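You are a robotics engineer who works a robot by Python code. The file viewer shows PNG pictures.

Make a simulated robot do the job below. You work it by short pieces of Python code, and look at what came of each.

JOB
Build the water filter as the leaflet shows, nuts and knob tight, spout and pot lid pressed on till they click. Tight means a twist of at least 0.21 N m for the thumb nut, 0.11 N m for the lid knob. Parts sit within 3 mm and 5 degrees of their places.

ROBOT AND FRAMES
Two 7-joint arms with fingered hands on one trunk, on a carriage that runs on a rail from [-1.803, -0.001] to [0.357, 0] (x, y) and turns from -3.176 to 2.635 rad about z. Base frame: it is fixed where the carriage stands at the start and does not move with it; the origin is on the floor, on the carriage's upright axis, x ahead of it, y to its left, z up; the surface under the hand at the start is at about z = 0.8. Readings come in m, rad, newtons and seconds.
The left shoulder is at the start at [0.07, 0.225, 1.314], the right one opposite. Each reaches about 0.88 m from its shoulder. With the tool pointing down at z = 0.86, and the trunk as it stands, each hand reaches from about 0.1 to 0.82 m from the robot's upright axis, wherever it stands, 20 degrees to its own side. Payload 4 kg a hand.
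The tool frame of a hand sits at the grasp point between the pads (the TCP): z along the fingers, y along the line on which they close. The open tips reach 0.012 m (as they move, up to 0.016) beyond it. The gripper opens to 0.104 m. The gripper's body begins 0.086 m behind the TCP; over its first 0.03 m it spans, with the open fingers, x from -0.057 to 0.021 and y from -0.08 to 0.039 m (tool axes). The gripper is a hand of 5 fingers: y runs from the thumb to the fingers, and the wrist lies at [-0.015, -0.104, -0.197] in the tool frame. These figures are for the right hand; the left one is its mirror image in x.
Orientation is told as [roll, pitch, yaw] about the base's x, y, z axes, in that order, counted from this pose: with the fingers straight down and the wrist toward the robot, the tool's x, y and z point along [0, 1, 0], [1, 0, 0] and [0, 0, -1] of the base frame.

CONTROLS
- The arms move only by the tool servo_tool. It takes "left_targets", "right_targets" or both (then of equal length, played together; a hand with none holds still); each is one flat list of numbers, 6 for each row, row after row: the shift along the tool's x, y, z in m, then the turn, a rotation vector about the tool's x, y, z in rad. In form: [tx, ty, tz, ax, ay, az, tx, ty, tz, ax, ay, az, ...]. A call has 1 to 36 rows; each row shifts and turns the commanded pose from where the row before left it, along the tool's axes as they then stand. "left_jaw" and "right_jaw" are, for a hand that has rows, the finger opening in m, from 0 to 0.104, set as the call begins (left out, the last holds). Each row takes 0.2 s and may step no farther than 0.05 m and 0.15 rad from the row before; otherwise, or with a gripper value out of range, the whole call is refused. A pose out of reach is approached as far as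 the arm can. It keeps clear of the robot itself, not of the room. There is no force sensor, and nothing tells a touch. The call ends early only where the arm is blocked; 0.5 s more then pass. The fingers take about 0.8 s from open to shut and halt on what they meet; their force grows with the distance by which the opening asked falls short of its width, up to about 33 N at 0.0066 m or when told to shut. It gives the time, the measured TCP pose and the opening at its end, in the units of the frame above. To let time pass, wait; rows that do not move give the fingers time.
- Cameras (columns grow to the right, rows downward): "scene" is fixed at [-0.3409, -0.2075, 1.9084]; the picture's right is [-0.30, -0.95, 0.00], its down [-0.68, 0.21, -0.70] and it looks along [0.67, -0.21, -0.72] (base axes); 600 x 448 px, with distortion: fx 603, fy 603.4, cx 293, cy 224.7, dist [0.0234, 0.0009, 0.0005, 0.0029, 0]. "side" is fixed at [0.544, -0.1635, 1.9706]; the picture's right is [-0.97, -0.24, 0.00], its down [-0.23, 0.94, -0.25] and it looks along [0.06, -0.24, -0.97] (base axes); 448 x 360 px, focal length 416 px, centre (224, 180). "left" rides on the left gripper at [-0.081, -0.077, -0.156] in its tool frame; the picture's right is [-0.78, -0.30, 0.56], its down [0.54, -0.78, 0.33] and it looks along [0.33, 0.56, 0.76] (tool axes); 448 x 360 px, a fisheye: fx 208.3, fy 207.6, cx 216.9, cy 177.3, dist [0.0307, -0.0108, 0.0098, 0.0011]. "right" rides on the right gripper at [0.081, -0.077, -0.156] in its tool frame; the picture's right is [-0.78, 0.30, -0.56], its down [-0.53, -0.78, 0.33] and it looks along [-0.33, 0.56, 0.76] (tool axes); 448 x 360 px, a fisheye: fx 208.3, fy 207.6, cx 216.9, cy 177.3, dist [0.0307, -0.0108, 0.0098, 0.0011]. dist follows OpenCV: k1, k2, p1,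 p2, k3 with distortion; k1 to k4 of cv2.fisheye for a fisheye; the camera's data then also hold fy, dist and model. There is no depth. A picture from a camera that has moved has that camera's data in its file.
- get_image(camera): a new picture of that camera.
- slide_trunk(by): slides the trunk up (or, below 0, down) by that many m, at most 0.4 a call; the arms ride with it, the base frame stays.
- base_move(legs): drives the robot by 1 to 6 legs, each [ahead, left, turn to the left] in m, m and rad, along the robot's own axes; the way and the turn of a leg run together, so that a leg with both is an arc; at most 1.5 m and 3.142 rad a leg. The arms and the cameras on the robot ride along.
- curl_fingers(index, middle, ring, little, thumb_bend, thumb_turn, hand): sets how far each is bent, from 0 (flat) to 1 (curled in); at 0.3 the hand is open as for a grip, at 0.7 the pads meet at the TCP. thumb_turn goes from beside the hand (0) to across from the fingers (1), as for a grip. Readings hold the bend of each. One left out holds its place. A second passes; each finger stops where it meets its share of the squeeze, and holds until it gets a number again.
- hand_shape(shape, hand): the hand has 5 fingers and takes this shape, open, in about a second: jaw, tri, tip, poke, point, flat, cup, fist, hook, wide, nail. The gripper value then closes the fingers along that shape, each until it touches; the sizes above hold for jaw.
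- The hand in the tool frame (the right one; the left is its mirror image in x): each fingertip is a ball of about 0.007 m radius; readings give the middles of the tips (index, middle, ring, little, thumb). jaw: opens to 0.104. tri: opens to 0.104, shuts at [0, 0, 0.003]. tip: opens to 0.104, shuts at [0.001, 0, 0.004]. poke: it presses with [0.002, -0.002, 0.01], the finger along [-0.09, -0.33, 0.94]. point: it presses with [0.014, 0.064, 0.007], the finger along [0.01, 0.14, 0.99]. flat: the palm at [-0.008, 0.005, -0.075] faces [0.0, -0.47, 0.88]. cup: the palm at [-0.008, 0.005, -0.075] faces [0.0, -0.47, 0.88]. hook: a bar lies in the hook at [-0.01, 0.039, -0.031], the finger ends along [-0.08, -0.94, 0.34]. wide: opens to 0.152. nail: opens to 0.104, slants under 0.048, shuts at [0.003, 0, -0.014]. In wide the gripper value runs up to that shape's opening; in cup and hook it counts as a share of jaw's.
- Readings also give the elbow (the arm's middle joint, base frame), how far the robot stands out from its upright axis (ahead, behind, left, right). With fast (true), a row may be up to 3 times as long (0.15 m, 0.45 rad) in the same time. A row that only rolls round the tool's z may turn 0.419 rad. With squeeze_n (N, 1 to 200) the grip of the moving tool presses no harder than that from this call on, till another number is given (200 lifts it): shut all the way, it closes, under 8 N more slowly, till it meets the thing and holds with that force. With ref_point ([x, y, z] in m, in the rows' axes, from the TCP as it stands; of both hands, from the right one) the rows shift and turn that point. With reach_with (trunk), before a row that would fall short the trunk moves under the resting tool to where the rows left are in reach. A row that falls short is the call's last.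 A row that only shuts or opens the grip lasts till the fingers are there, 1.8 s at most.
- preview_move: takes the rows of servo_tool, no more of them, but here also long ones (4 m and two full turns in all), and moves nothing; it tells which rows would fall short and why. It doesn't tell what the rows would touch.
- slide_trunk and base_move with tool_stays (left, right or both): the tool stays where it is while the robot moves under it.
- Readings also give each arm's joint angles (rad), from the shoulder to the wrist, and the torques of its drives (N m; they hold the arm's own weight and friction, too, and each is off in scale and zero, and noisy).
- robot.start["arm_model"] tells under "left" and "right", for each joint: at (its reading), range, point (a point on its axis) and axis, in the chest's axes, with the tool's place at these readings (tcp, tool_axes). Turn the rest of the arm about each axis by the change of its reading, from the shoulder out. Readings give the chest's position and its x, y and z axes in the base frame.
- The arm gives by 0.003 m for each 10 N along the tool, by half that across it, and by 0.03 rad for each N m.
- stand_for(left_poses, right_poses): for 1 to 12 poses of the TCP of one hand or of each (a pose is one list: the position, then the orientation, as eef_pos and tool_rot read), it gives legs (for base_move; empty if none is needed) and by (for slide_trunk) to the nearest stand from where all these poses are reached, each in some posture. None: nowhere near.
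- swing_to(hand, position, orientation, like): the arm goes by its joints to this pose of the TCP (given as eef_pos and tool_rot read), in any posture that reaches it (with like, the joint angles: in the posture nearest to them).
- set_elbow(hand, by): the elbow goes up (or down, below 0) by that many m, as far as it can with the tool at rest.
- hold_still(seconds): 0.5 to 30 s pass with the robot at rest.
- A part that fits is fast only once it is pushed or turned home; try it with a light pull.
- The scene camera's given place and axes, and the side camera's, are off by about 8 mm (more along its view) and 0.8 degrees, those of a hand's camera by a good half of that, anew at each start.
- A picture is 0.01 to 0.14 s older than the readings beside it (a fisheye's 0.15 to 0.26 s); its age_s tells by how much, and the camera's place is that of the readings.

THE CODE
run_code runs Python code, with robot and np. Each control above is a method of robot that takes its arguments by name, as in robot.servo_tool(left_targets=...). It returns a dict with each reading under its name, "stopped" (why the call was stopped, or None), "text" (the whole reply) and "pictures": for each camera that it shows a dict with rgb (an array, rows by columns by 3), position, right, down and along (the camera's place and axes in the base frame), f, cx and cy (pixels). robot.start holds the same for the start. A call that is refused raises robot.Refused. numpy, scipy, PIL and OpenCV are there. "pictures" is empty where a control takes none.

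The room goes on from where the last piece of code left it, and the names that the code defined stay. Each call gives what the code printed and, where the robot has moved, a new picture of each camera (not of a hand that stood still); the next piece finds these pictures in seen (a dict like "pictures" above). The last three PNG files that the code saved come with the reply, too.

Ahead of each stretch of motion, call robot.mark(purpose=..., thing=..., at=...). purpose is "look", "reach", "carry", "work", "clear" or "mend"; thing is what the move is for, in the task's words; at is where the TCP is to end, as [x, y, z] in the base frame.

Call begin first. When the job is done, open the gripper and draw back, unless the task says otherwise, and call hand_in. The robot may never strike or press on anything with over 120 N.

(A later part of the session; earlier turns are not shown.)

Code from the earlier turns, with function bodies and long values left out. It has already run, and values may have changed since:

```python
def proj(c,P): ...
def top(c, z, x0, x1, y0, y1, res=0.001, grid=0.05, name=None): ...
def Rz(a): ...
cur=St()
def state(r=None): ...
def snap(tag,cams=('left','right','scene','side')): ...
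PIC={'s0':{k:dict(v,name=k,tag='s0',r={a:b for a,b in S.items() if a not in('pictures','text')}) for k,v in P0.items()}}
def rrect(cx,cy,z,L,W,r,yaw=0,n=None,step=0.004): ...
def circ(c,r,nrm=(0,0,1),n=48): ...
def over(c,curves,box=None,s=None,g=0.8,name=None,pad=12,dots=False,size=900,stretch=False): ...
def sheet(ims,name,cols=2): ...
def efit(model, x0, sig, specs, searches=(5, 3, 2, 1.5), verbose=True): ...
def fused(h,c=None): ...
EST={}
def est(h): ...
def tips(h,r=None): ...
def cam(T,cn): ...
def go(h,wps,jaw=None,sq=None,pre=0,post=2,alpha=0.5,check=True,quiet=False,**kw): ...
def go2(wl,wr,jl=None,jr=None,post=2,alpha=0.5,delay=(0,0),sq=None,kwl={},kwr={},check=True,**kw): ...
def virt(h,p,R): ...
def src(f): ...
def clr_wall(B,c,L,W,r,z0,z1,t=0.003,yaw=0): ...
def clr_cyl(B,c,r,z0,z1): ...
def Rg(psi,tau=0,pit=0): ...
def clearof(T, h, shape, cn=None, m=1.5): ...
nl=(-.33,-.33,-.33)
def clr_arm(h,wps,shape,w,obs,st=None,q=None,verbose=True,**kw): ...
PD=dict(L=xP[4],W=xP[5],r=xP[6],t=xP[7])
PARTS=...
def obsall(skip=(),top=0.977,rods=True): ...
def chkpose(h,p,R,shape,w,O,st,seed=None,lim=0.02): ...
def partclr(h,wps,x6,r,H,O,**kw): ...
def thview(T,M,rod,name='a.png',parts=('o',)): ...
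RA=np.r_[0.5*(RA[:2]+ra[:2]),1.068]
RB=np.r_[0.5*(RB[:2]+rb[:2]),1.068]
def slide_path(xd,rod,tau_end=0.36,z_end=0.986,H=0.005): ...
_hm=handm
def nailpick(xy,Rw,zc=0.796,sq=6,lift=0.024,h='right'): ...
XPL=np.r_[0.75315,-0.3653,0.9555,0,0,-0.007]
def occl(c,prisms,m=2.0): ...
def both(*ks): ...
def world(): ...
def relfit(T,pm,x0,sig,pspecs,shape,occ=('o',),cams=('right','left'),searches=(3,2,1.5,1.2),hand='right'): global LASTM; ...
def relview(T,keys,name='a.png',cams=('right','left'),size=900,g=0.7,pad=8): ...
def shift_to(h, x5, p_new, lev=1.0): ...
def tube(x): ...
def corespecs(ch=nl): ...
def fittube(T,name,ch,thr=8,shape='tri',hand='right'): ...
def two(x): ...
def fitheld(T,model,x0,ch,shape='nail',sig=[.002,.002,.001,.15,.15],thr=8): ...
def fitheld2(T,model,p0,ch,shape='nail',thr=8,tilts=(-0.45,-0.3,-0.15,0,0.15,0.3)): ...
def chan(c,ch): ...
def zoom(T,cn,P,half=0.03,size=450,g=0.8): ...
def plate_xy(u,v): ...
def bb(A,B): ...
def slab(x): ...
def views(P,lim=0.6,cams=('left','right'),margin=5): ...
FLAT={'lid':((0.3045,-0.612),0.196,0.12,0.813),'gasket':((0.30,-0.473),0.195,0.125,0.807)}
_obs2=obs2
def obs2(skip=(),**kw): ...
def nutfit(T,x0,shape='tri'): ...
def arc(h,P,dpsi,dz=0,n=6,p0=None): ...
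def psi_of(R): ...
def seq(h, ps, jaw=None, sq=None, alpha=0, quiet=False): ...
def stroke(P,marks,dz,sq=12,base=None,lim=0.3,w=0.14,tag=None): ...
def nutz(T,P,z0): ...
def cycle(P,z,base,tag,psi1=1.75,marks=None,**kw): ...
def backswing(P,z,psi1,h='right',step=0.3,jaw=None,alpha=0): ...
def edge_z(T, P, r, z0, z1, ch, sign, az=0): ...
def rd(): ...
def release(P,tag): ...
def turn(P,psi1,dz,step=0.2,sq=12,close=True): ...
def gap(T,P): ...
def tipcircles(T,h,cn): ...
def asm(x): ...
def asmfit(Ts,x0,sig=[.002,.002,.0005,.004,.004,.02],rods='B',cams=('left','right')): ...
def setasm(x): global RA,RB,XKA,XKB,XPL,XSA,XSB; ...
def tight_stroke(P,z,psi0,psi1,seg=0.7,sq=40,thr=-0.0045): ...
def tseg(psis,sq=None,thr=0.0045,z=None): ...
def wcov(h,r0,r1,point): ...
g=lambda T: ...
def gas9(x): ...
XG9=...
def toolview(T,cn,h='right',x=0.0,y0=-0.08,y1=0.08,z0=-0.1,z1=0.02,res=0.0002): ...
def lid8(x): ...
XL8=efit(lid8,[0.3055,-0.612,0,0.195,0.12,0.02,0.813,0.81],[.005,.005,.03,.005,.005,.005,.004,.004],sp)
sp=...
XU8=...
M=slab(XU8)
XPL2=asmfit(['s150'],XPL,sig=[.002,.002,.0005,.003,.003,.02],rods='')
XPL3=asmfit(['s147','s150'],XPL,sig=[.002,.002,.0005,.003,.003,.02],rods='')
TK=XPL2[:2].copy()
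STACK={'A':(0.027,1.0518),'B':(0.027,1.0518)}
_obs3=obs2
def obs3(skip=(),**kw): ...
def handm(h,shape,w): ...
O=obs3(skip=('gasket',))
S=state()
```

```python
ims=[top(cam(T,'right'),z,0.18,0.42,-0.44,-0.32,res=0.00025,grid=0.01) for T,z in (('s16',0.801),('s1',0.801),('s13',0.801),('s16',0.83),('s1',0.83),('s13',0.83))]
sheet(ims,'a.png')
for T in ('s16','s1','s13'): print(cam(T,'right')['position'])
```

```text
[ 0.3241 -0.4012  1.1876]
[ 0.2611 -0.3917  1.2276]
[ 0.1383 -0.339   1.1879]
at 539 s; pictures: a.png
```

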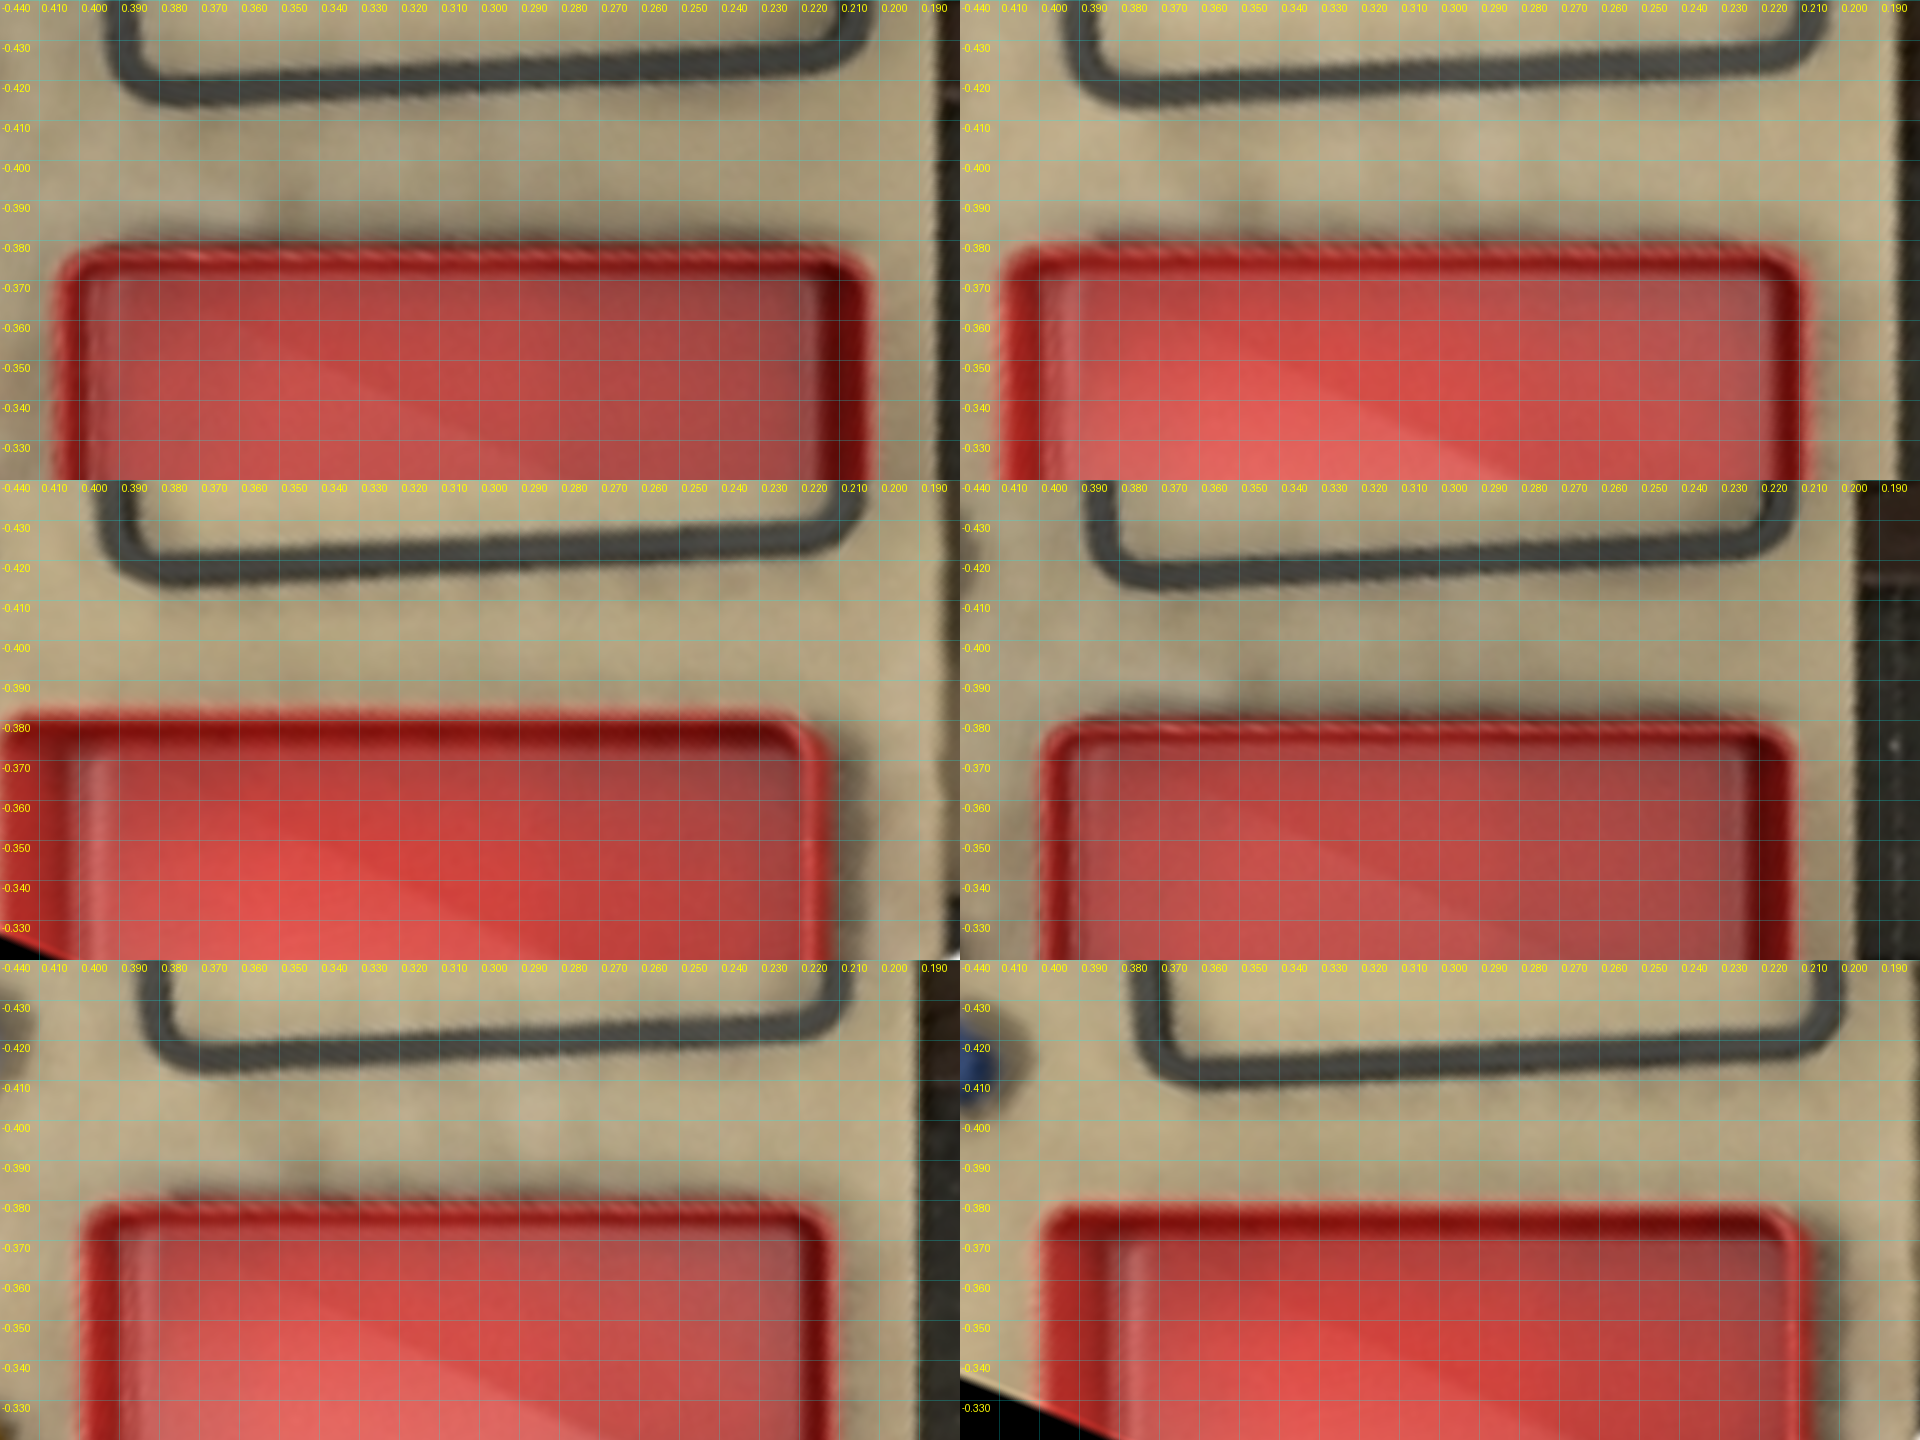

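```python
EST.clear()
print(est('left')[0],est('right')[0])
O=obs3(skip=('gasket',))
PSG=-np.pi/2+XG9[2]
wr=[(np.r_[RB,1.105],Rg(-1.5)),(np.array([0.60,-0.41,1.09]),Rg(-1.51)),(np.array([0.36,-0.485,0.90]),Rg(PSG)),(np.array([0.3025,-0.4935,0.855]),Rg(PSG))]
pl=est('left')[0]
PLW=np.array([0.865,-0.225,0.975]); RLW=Rg(-1.3,-0.65)
wl=[(pl+[0.008,0,0.024],est('left')[1]),(np.array([0.852,-0.262,1.0]),Rg(-1.45,-0.65)),(PLW,RLW)]
clr_arm('right',wr,'tri',0.046,O,blend=0.03); clr_arm('left',wl,'tip',0.024,O,blend=0.015)
c=virt('left',PLW,RLW) if False else None
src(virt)
```

```text
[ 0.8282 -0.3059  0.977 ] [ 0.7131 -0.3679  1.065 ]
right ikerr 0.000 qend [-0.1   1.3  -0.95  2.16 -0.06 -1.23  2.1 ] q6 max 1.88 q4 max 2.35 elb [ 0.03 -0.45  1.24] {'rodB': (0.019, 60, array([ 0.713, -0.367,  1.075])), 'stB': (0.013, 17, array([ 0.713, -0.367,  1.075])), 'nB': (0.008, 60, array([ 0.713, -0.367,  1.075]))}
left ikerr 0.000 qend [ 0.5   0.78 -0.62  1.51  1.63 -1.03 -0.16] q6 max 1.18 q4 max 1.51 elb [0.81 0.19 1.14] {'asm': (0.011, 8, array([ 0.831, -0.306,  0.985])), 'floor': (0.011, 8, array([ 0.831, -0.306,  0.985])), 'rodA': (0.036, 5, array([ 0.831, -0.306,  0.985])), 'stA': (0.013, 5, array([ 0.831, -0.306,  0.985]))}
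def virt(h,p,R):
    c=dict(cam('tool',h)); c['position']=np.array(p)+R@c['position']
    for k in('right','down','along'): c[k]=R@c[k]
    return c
at 539 s; pictures: none, as the robot has not moved
```

```python
c=virt('left',PLW,RLW); print(c['position'],np.round(proj(c,rrect(*XPL[:2],0.977,0.2,0.125,0.02)[[3,39,63,99]])),np.round(proj(c,np.array([[0.755,-0.42,1.08]]))))
robot.mark(purpose='reach', thing='gasket', at=[0.3025,-0.4935,0.855])
go2(wl,wr,jl=0.024,delay=(2,0),kwl=dict(v=0.02,blend=0.015),kwr=dict(v=0.045,blend=0.03,acc=0.34),post=0,alpha=0)
cur.r=robot.hand_shape(shape='nail',hand='right')
snap('s151'); print(cur.r['right_fingertips'],cur.r['right_eef_pos'],cur.r['right_elbow'],cur.r['chest position'])
```

```text
[ 0.8747 -0.142   1.1464] [[233. 148.]
 [364. 150.]
 [332. 102.]
 [224.  95.]] [[300.  37.]]
left 15 rows; at [ 0.8664 -0.2247  0.9753] err mm [1.4 0.3 0.3] rot [1. 0. 1.] w 0.0268 q [0.602, 0.859, -0.812, 1.52, 1.751, -0.92, -0.166] elb [0.8357, 0.2002, 1.1651] tq [14.17, 6.88, 6.45, 2.69, 0.72, 0.65, 0.14]
right 15 rows; at [ 0.3019 -0.4914  0.8543] err mm [-0.6  2.1 -0.7] rot [-2.  3. -2.] w 0.0452 q [0.972, 1.318, -2.162, 2.169, -0.033, -1.255, 2.407] elb [0.0907, -0.5038, 1.2789] tq [5.11, 5.8, 3.98, 3.75, -0.43, -0.6, 0.17]
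[[0.0009, 0.0548, 0.0032], [-0.0087, -0.0038, -0.0442], [-0.0251, -0.0077, -0.0553], [-0.0355, -0.0078, -0.0606], [-0.0004, -0.0587, 0.0017]] [0.302, -0.4909, 0.8547] [0.0907, -0.5038, 1.2789] [0.3553, -0.0005, 1.3476]
at 545 s; pictures: scene, right, left, side
```

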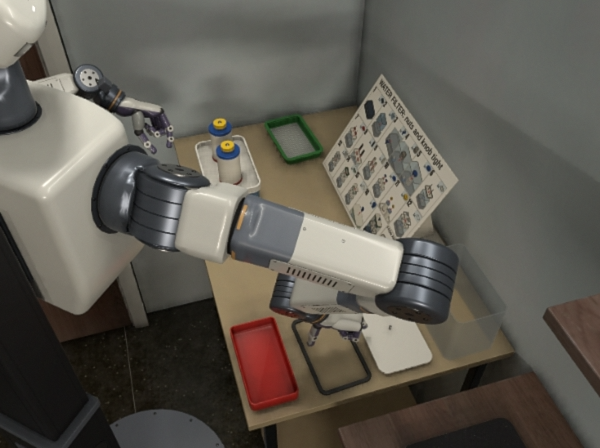

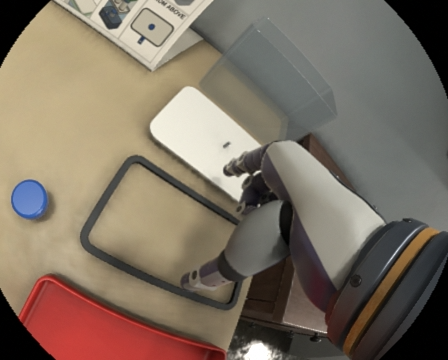

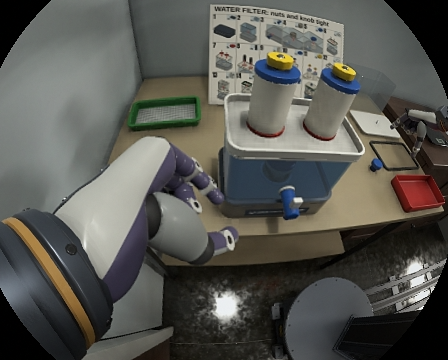

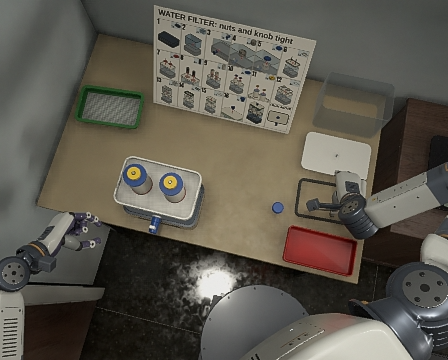

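```python
c=cam('s151','right'); kh=clearof('s151','right','nail',m=6)
sp=[(c,'o','sil',nl,15,kh),(c,'i','topnear','lum',15,kh),(c,'ib','topfar','lum',15,kh)]
xg=efit(gas9,XG9,[.005,.005,.03,.0005,.0005,.001,.0005,.0005,.0005],sp)
xl=efit(lid8,XL8,[.005,.005,.03,.0005,.0005,.001,.0005,.0005],[(c,'o','sil','lum',12,kh)])
XPL=asmfit(['s151'],XPL,sig=[.003,.003,.001,.003,.003,.03],rods='',cams=('left',)); print(XPL)
sheet([over(cam('s151','left'),[np.array([[0.755,-0.366,0.9]])],box=(205,90,375,230),size=1000,g=0.55,stretch=True),over(c,[gas9(xg)['o'][0],slab(xl)['o'][0]],size=900)],'a.png')
```

```text
x [ 0.3014 -0.4753  0.0515  0.1902  0.1151  0.0168  0.0082  0.8056  0.8014] 
sd [0.0003 0.0001 0.0018 0.0005 0.0002 0.0005 0.0001 0.0004 0.0004] 
 [('s151', 'right', 'o', 79, 0.05), ('s151', 'right', 'i', 22, 0.08), ('s151', 'right', 'ib', 54, 0.05)]
x [ 0.3067 -0.613   0.0002  0.1938  0.1182  0.0189  0.8131  0.8118] 
sd [0.0003 0.0004 0.004  0.0005 0.0004 0.0008 0.0004 0.0005] 
 [('s151', 'right', 'o', 74, 0.04)]
[ 0.7543 -0.3644  0.9563 -0.0002 -0.0025 -0.0059]
at 545 s; pictures: a.png
```

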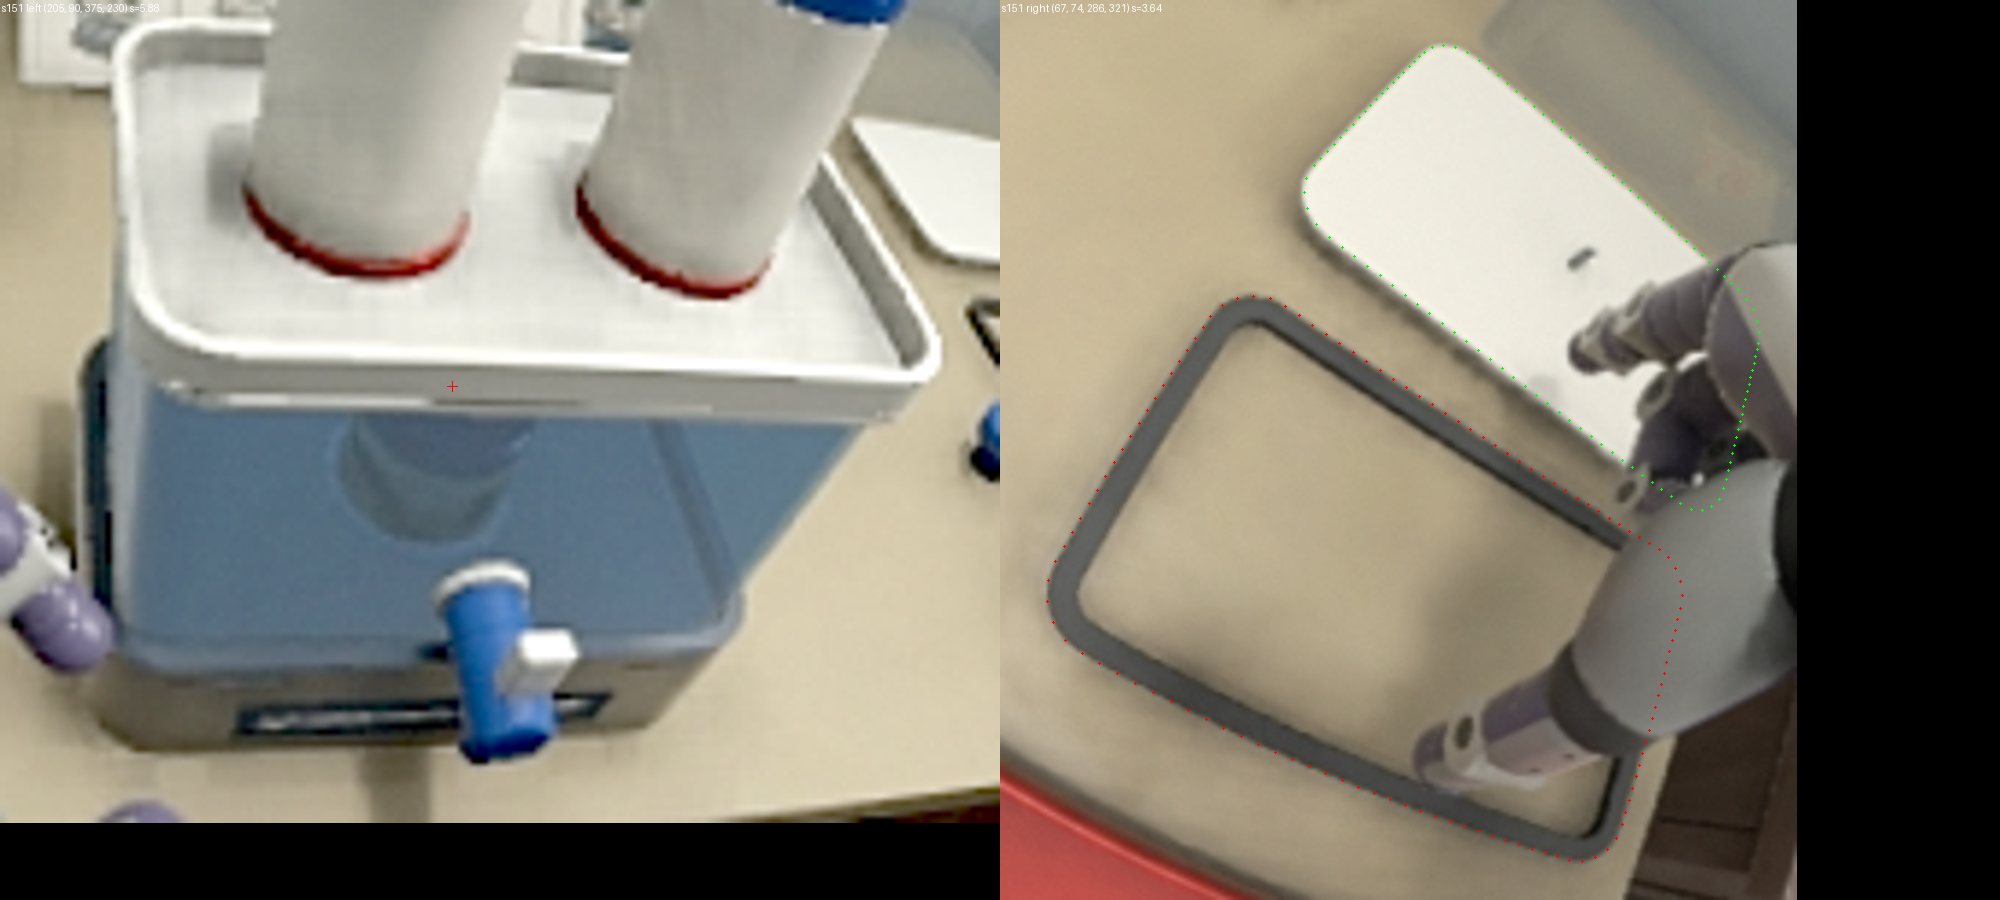

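```python
setasm(XPL); TK=XPL[:2].copy()
PSG=-np.pi/2+0.052; RG0=Rg(PSG)
bar=np.array([0.3012,-0.4752])+Rz(0.052)[:2,:2]@[0,-0.0535]
ey=RG0[:2,1]
tipxy=bar+ey*0.0128
EST['right']=fused('right',PIC['s151']['right'])
robot.mark(purpose='reach', thing='gasket', at=[float(v) for v in np.r_[tipxy-ey*0.047,0.812]])
go('right',[(np.r_[tipxy-ey*0.047,0.826],RG0)],jaw=0.08,v=0.015,post=2)
snap('s152',('right',)); print(cur.r['right_fingertips'], tips('right')[[0,4]], tipxy)
c=cam('s152','right'); kh=clearof('s152','right','nail',m=6)
sp=[(c,'o','sil',nl,15,kh),(c,'i','topnear','lum',15,kh),(c,'ib','topfar','lum',15,kh)]
xg=efit(gas9,xg,[.005,.005,.03,.0002,.0002,.001,.0002,.0005,.0005],sp)
t=tips('right')[0]
over(c,[gas9(xg)['o'][0],slab(xl)['o'][0],circ(np.r_[t[:2],0.8015],0.007),np.array([t])],box=(150,110,290,250),size=900,name='a.png')
```

```text
RA [ 0.7971 -0.3646] RB [ 0.7111 -0.3641]
right 5 rows; at [ 0.3016 -0.4949  0.827 ] err mm [-0.6 -0.4  1. ] rot [-1.  3. -1.] w 0.0808 q [0.922, 1.253, -2.155, 2.077, -0.052, -1.223, 2.459] elb [0.1028, -0.5038, 1.2644] tq [5.65, 6.02, 3.68, 3.41, -0.39, -0.59, 0.14]
[[-0.0006, 0.0462, 0.0039], [-0.0094, -0.0038, -0.0461], [-0.0252, -0.0073, -0.0556], [-0.0361, -0.008, -0.062], [0.0005, -0.0461, 0.0023]] [[ 0.3038 -0.5406  0.823 ]
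 [ 0.3003 -0.4483  0.8246]] [ 0.3046 -0.5414]
x [ 0.3012 -0.4745  0.0516  0.1903  0.1152  0.0166  0.0082  0.8058  0.8016] 
sd [0.0001 0.0001 0.0015 0.0002 0.0002 0.0004 0.0001 0.0003 0.0003] 
 [('s152', 'right', 'o', 84, 0.07), ('s152', 'right', 'i', 20, 0.11), ('s152', 'right', 'ib', 50, 0.05)]
at 548 s; pictures: scene, right, side, a.png
```

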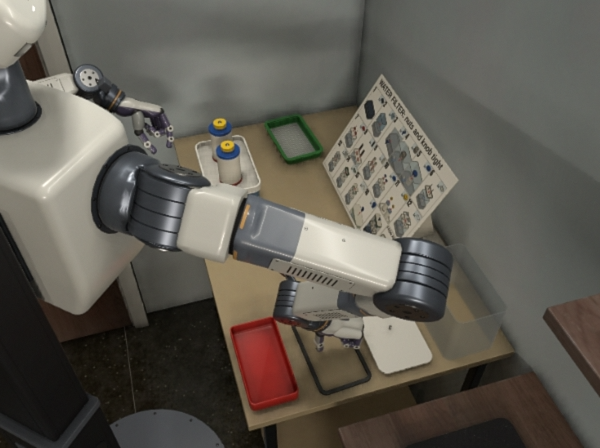

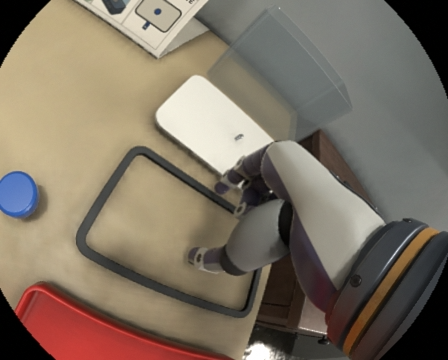

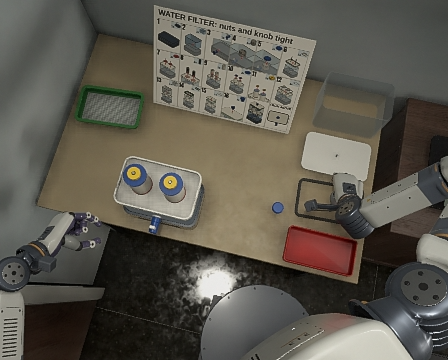

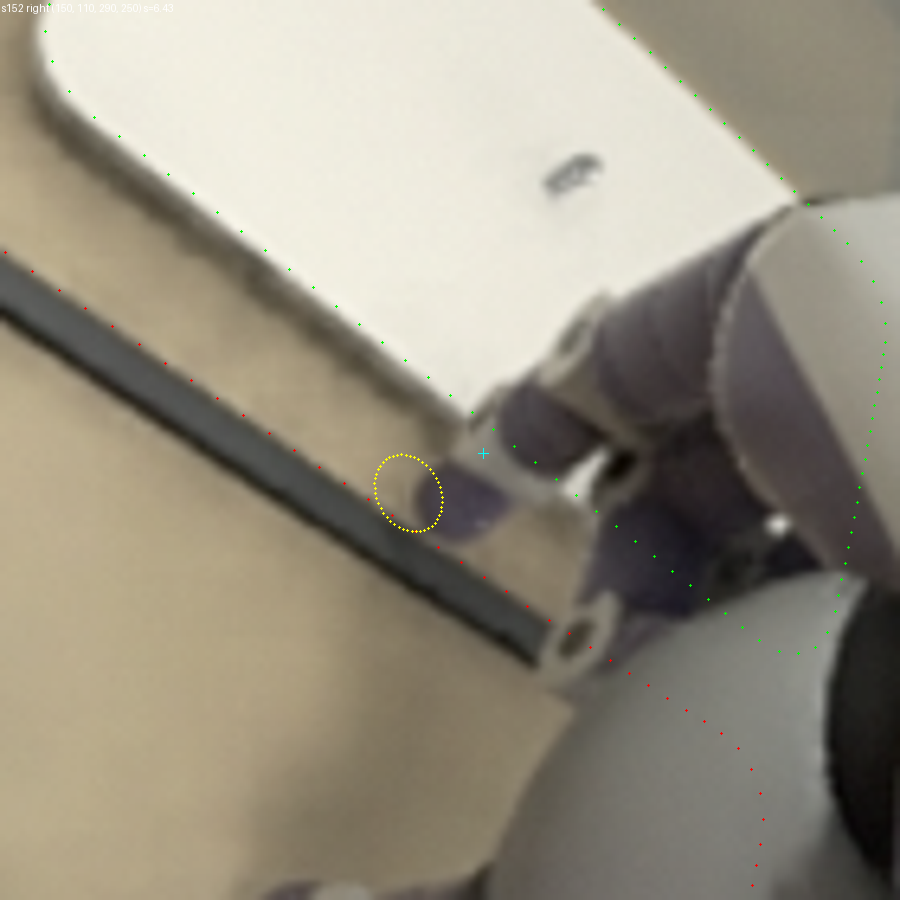

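```python
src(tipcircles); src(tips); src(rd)
g_=robot.get_image(camera='right'); print([k for k in g_.keys()]); print(g_['text'][:600])
def tipov(T,cn,box,h='right'):
    c=cam(T,cn); r=c['r']; p,R=fused(h,PIC[T][h]); t=p+np.array(r[h+'_fingertips'])@R.T
    cs=[]
    for k in (0,4):
        d=t[k]-c['position']; d/=np.linalg.norm(d); a=np.cross(d,[0,0,1.]); a/=np.linalg.norm(a); b=np.cross(d,a); th=np.linspace(0,2*np.pi,30)
        cs.append(t[k]+0.007*(np.cos(th)[:,None]*a+np.sin(th)[:,None]*b))
    return over(c,cs,box=box,size=700)
sheet([tipov(T,'right',(160,130,300,300)) for T in ('s152','s151','s59','s60','s94','s101')],'a.png',cols=3)
```

```text
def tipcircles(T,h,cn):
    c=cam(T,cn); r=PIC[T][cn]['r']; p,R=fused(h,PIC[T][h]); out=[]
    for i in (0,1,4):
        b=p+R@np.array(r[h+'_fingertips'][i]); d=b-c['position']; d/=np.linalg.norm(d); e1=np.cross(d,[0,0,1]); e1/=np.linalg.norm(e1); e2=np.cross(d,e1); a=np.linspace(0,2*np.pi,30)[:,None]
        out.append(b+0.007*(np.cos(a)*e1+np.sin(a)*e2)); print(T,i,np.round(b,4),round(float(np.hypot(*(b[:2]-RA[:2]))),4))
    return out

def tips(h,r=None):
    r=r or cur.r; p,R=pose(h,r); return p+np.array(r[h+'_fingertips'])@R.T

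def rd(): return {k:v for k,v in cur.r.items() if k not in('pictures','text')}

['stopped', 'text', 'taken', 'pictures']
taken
at 548 s; pictures: a.png
```

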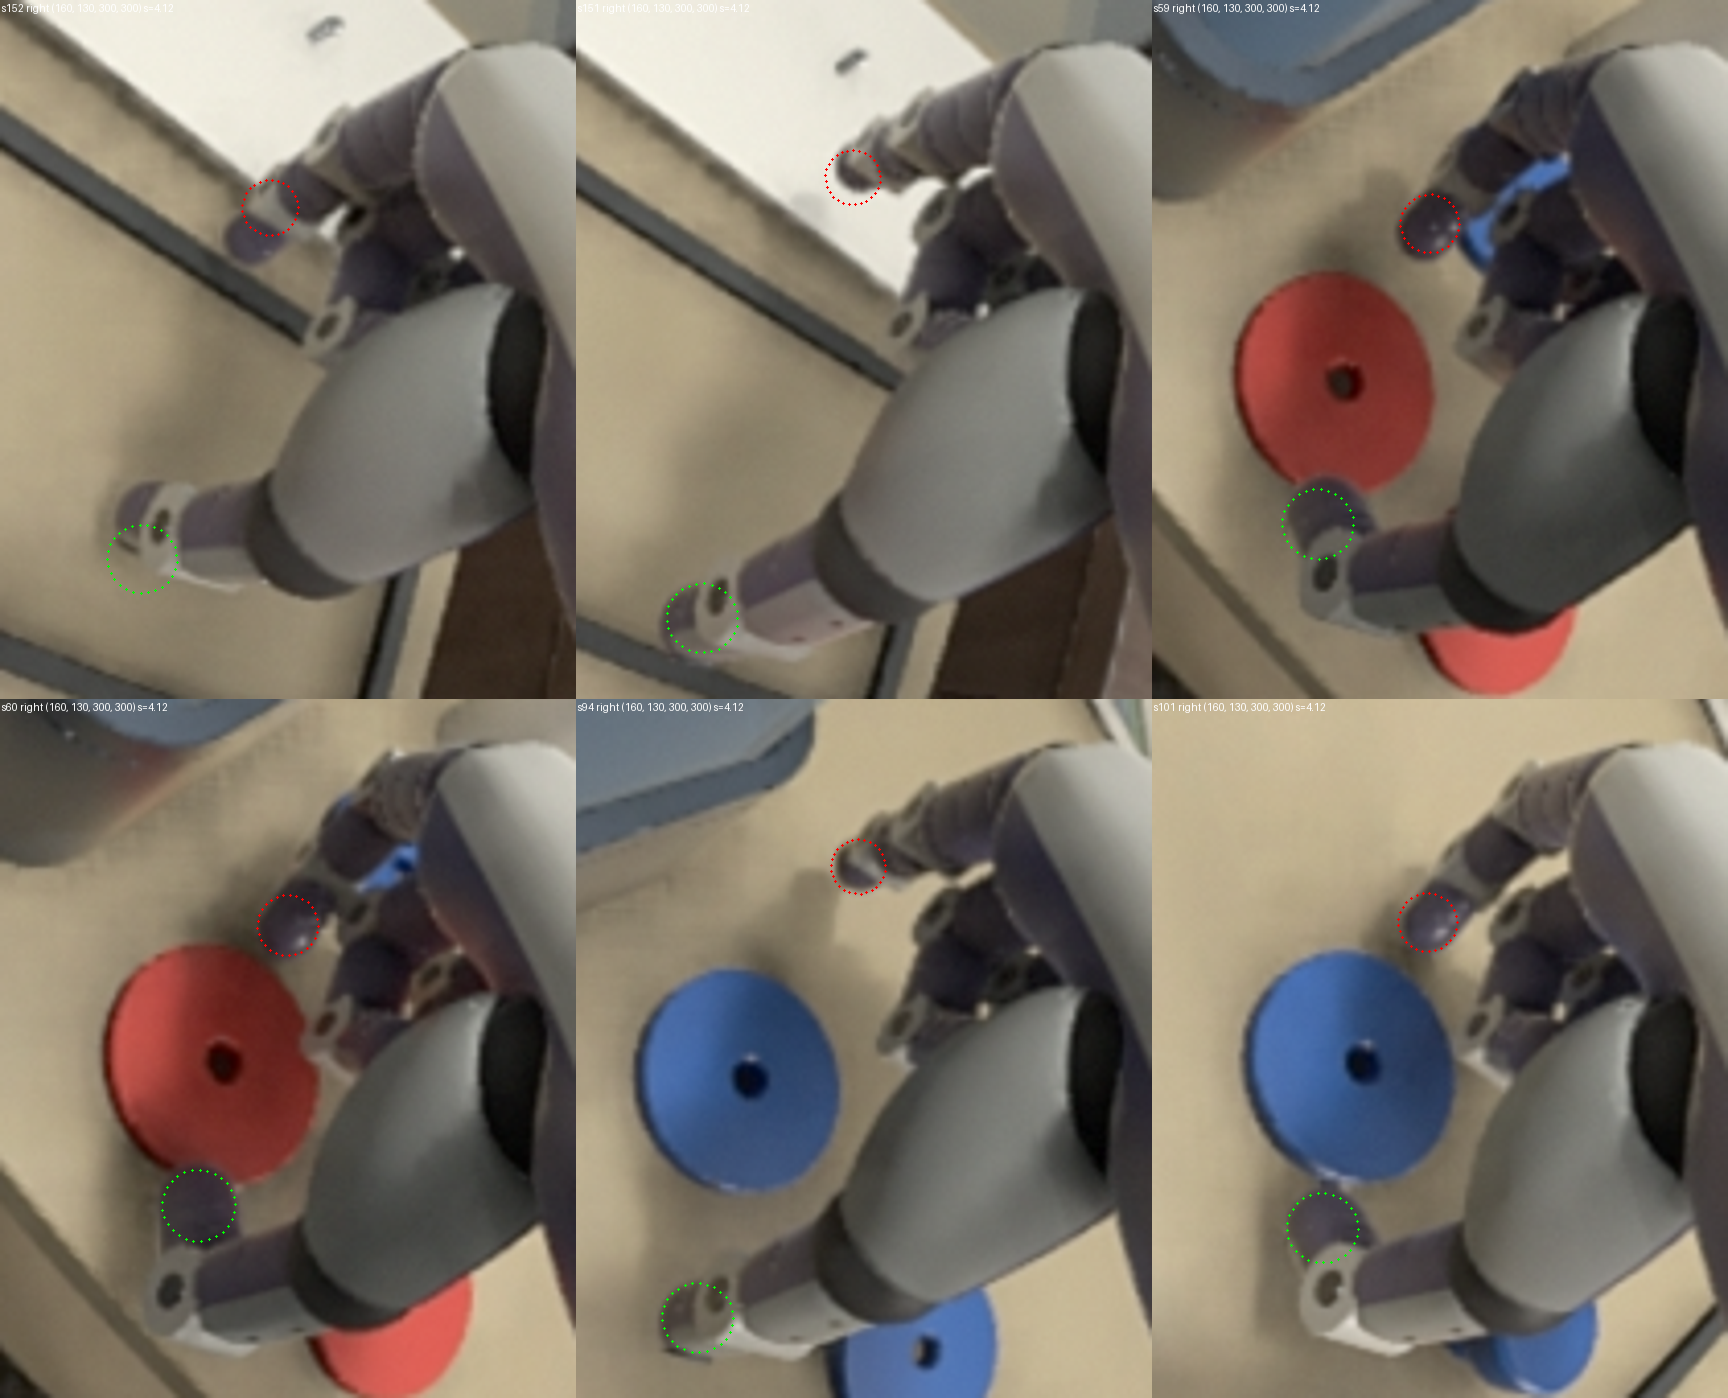

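```python
snap('s153',('right','scene','side'))
print({k:v for k,v in PIC['s153']['right'].items() if k not in ('rgb','r') and not k.startswith('_')})
print(cur.r['text'][:1500])
sheet([tipov(T,'right',(160,130,300,300)) for T in ('s152','s153')],'a.png',cols=3)
```

```text
{'position': array([ 0.3783, -0.4137,  0.9824]), 'right': array([-0.758 , -0.335 ,  0.5596]), 'down': array([-0.5754,  0.7474, -0.332 ]), 'along': array([-0.307 , -0.5737, -0.7593]), 'f': 208.3, 'cx': 216.9, 'cy': 177.3, 'fy': 207.6, 'dist': array([ 0.0307, -0.0108,  0.0098,  0.0011]), 'model': 'fisheye', 'age_s': 0.175, 'name': 'right', 'tag': 's153'}
time_s: 548.0
left_eef_pos: [0.8664, -0.2245, 0.9752]
left_tool_rot: [-0.65, 0.001, -1.298]
left_gripper_width: 0.0268
left_shape: tip
left_bend: [0.6, 0.93, 0.95, 0.96, 0.6, 1.0]
left_fingertips: [[0.0006, 0.0194, 0.0037], [0.0077, -0.0037, -0.0464], [0.0253, -0.0071, -0.0557], [0.0356, -0.0081, -0.0623], [-0.0003, -0.0191, 0.0032]]
left_joint angles: [0.602, 0.859, -0.812, 1.52, 1.751, -0.92, -0.166]
left_joint torques: [14.11, 7.34, 6.26, 2.3, 0.76, 0.59, 0.12]
left_elbow: [0.8357, 0.2002, 1.1651]
right_eef_pos: [0.3021, -0.4944, 0.8269]
right_tool_rot: [-0.002, 0.0, -1.52]
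right_gripper_width: 0.0808
right_shape: nail
right_bend: [0.39, 0.93, 0.95, 0.96, 0.4, 0.99]
right_fingertips: [[-0.0006, 0.0462, 0.0039], [-0.0094, -0.0038, -0.0461], [-0.0252, -0.0073, -0.0556], [-0.0361, -0.008, -0.062], [0.0005, -0.0461, 0.0023]]
right_joint angles: [0.922, 1.253, -2.155, 2.077, -0.052, -1.223, 2.459]
right_joint torques: [5.65, 6.02, 3.68, 3.41, -0.39, -0.59, 0.14]
right_elbow: [0.1028, -0.5038, 1.2644]
right joints allow a turn about the tool's z of: [1.745, -1.222]
trunk travel left (down, up): [-0.845, 0.095]
robot x, y, heading: [0.3533, 0.0007, -0.75]
stands out: [0.602, 1.826, 0.552, 1.715]
chest position: [0.3553, -0.0005, 1.3476]
chest axes: [[0.7315, -0.6818, 0.0], [0.6818, 0.7315, 0.0], [0.0, 0.0, 1.0]]
at 548 s; pictures: a.png
```

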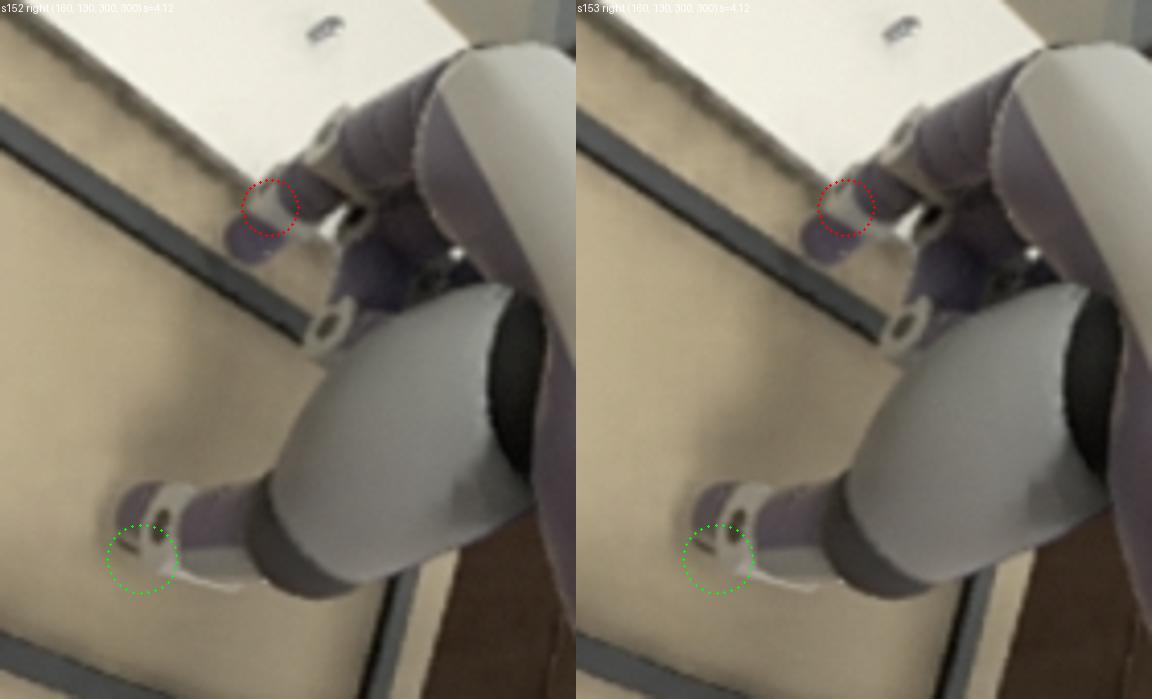

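```python
cur.r=robot.hold_still(seconds=0.5); print(cur.r['time_s'],cur.r['right_gripper_width'],cur.r['right_fingertips'],cur.r['right_bend'],cur.r['right_eef_pos'])
snap('s154',('right',))
sheet([tipov(T,'right',(160,130,300,300)) for T in ('s152','s154')],'a.png',cols=3)
```

```text
548.5 0.0796 [[0.0001, 0.0473, 0.0042], [-0.0094, -0.0038, -0.0461], [-0.0248, -0.0071, -0.0548], [-0.0361, -0.008, -0.062], [0.0005, -0.0477, 0.0028]] [0.39, 0.93, 0.95, 0.96, 0.39, 0.99] [0.3021, -0.4944, 0.827]
at 549 s; pictures: scene, side, a.png
```

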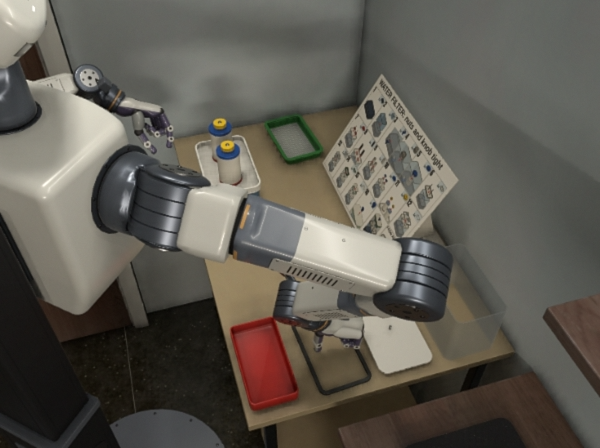

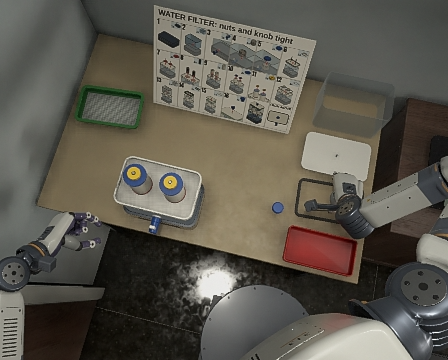

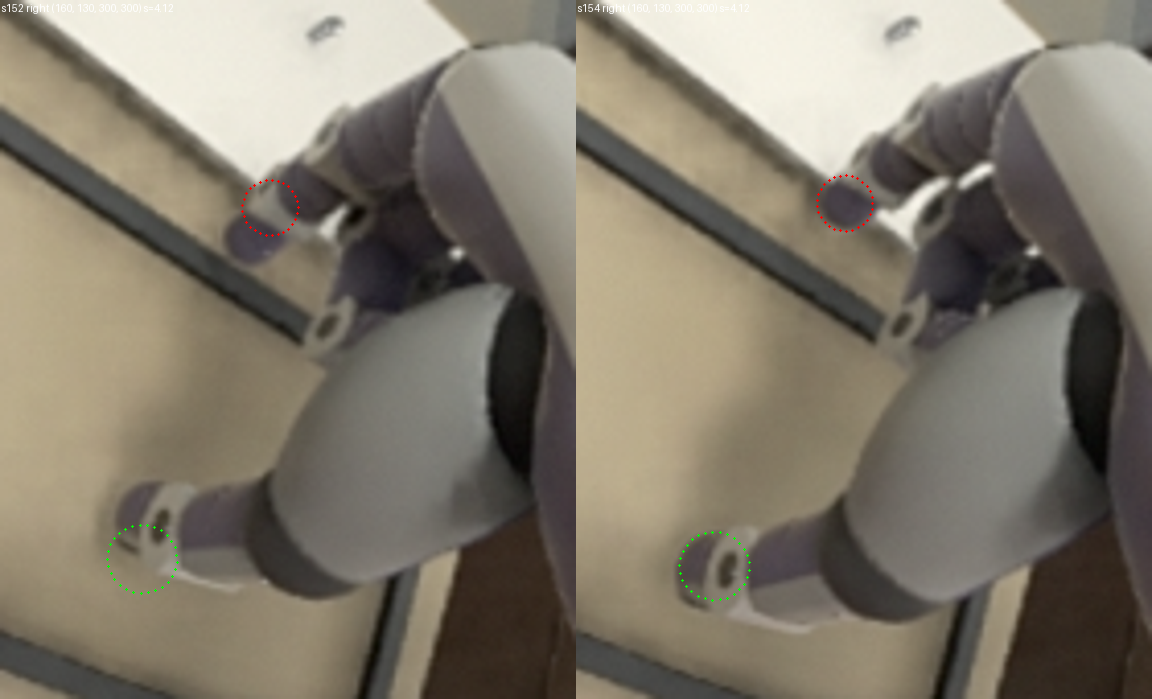

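```python
EST['right']=fused('right',PIC['s154']['right']); p,R=est('right'); print(p)
bar=xg[:2]+Rz(0.052)[:2,:2]@[0,-0.0535]
p0=bar+ey*0.013-ey*0.0472
robot.mark(purpose='work', thing='gasket', at=[float(v) for v in np.r_[p0-ey*0.0215,0.8135]])
go('right',[(np.r_[p0,0.8135],RG0),(np.r_[p0-ey*0.0215,0.8135],RG0),(np.r_[p0-ey*0.017,0.825],RG0)],v=0.007,blend=0.002,post=0,alpha=0)
b1=bar-ey*0.0175
RG1=Rg(PSG,0,0.045)
robot.mark(purpose='reach', thing='gasket', at=[float(v) for v in np.r_[b1,0.797]])
go('right',[(np.r_[b1-ey*0.004,0.823],RG0),(np.r_[b1,0.808],RG1)],jaw=0.02,v=0.012,blend=0.005,post=4)
snap('s155',('right','scene','side')); print(cur.r['right_fingertips'], tips('right')[[0,4]])
c=cam('s155','right'); kh=clearof('s155','right','nail',m=6)
sp=[(c,'o','sil',nl,15,kh),(c,'i','topnear','lum',15,kh),(c,'ib','topfar','lum',15,kh)]
x0=xg.copy(); x0[:2]-=ey*0.0175
xg2=efit(gas9,x0,[.005,.005,.05,.0002,.0002,.001,.0002,.0005,.0005],sp,searches=(8,5,3,2,1.5))
sheet([over(c,[gas9(xg2)['o'][0],slab(xl)['o'][0]],size=900),tipov('s155','right',(160,130,300,300))],'a.png')
```

```text
[ 0.3015 -0.4948  0.8271]
right 8 rows; at [ 0.3012 -0.4762  0.8246] err mm [-0.1  0.6 -0.4] rot [-3. -6.  0.] w 0.0796 q [0.803, 1.236, -2.072, 2.086, -0.096, -1.269, 2.475] elb [0.1045, -0.4991, 1.2546] tq [5.18, 7.06, 3.8, 3.69, -0.37, -0.46, 0.16]
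right 9 rows; at [ 0.3041 -0.5107  0.81  ] err mm [ 1.1 -0.2  2. ] rot [-0. -5.  1.] w 0.0197 q [0.848, 1.264, -2.037, 1.997, -0.003, -1.107, 2.395] elb [0.0982, -0.5021, 1.258] tq [4.92, 6.96, 4.12, 3.22, -0.4, -0.49, 0.15]
[[0.0034, 0.0172, -0.014], [-0.0094, -0.0038, -0.0461], [-0.0246, -0.0067, -0.056], [-0.0355, -0.0098, -0.0621], [0.0028, -0.018, -0.0153]] [[ 0.308  -0.5286  0.8237]
 [ 0.3055 -0.4936  0.8265]]
x [ 0.3014 -0.4618  0.0516  0.1903  0.1152  0.0166  0.0082  0.806   0.8017] 
sd [0.0001 0.0001 0.0013 0.0002 0.0001 0.0004 0.0001 0.0002 0.0003] 
 [('s155', 'right', 'o', 94, 0.06), ('s155', 'right', 'i', 0, None), ('s155', 'right', 'ib', 92, 0.07)]
at 552 s; pictures: scene, right, side, a.png
```

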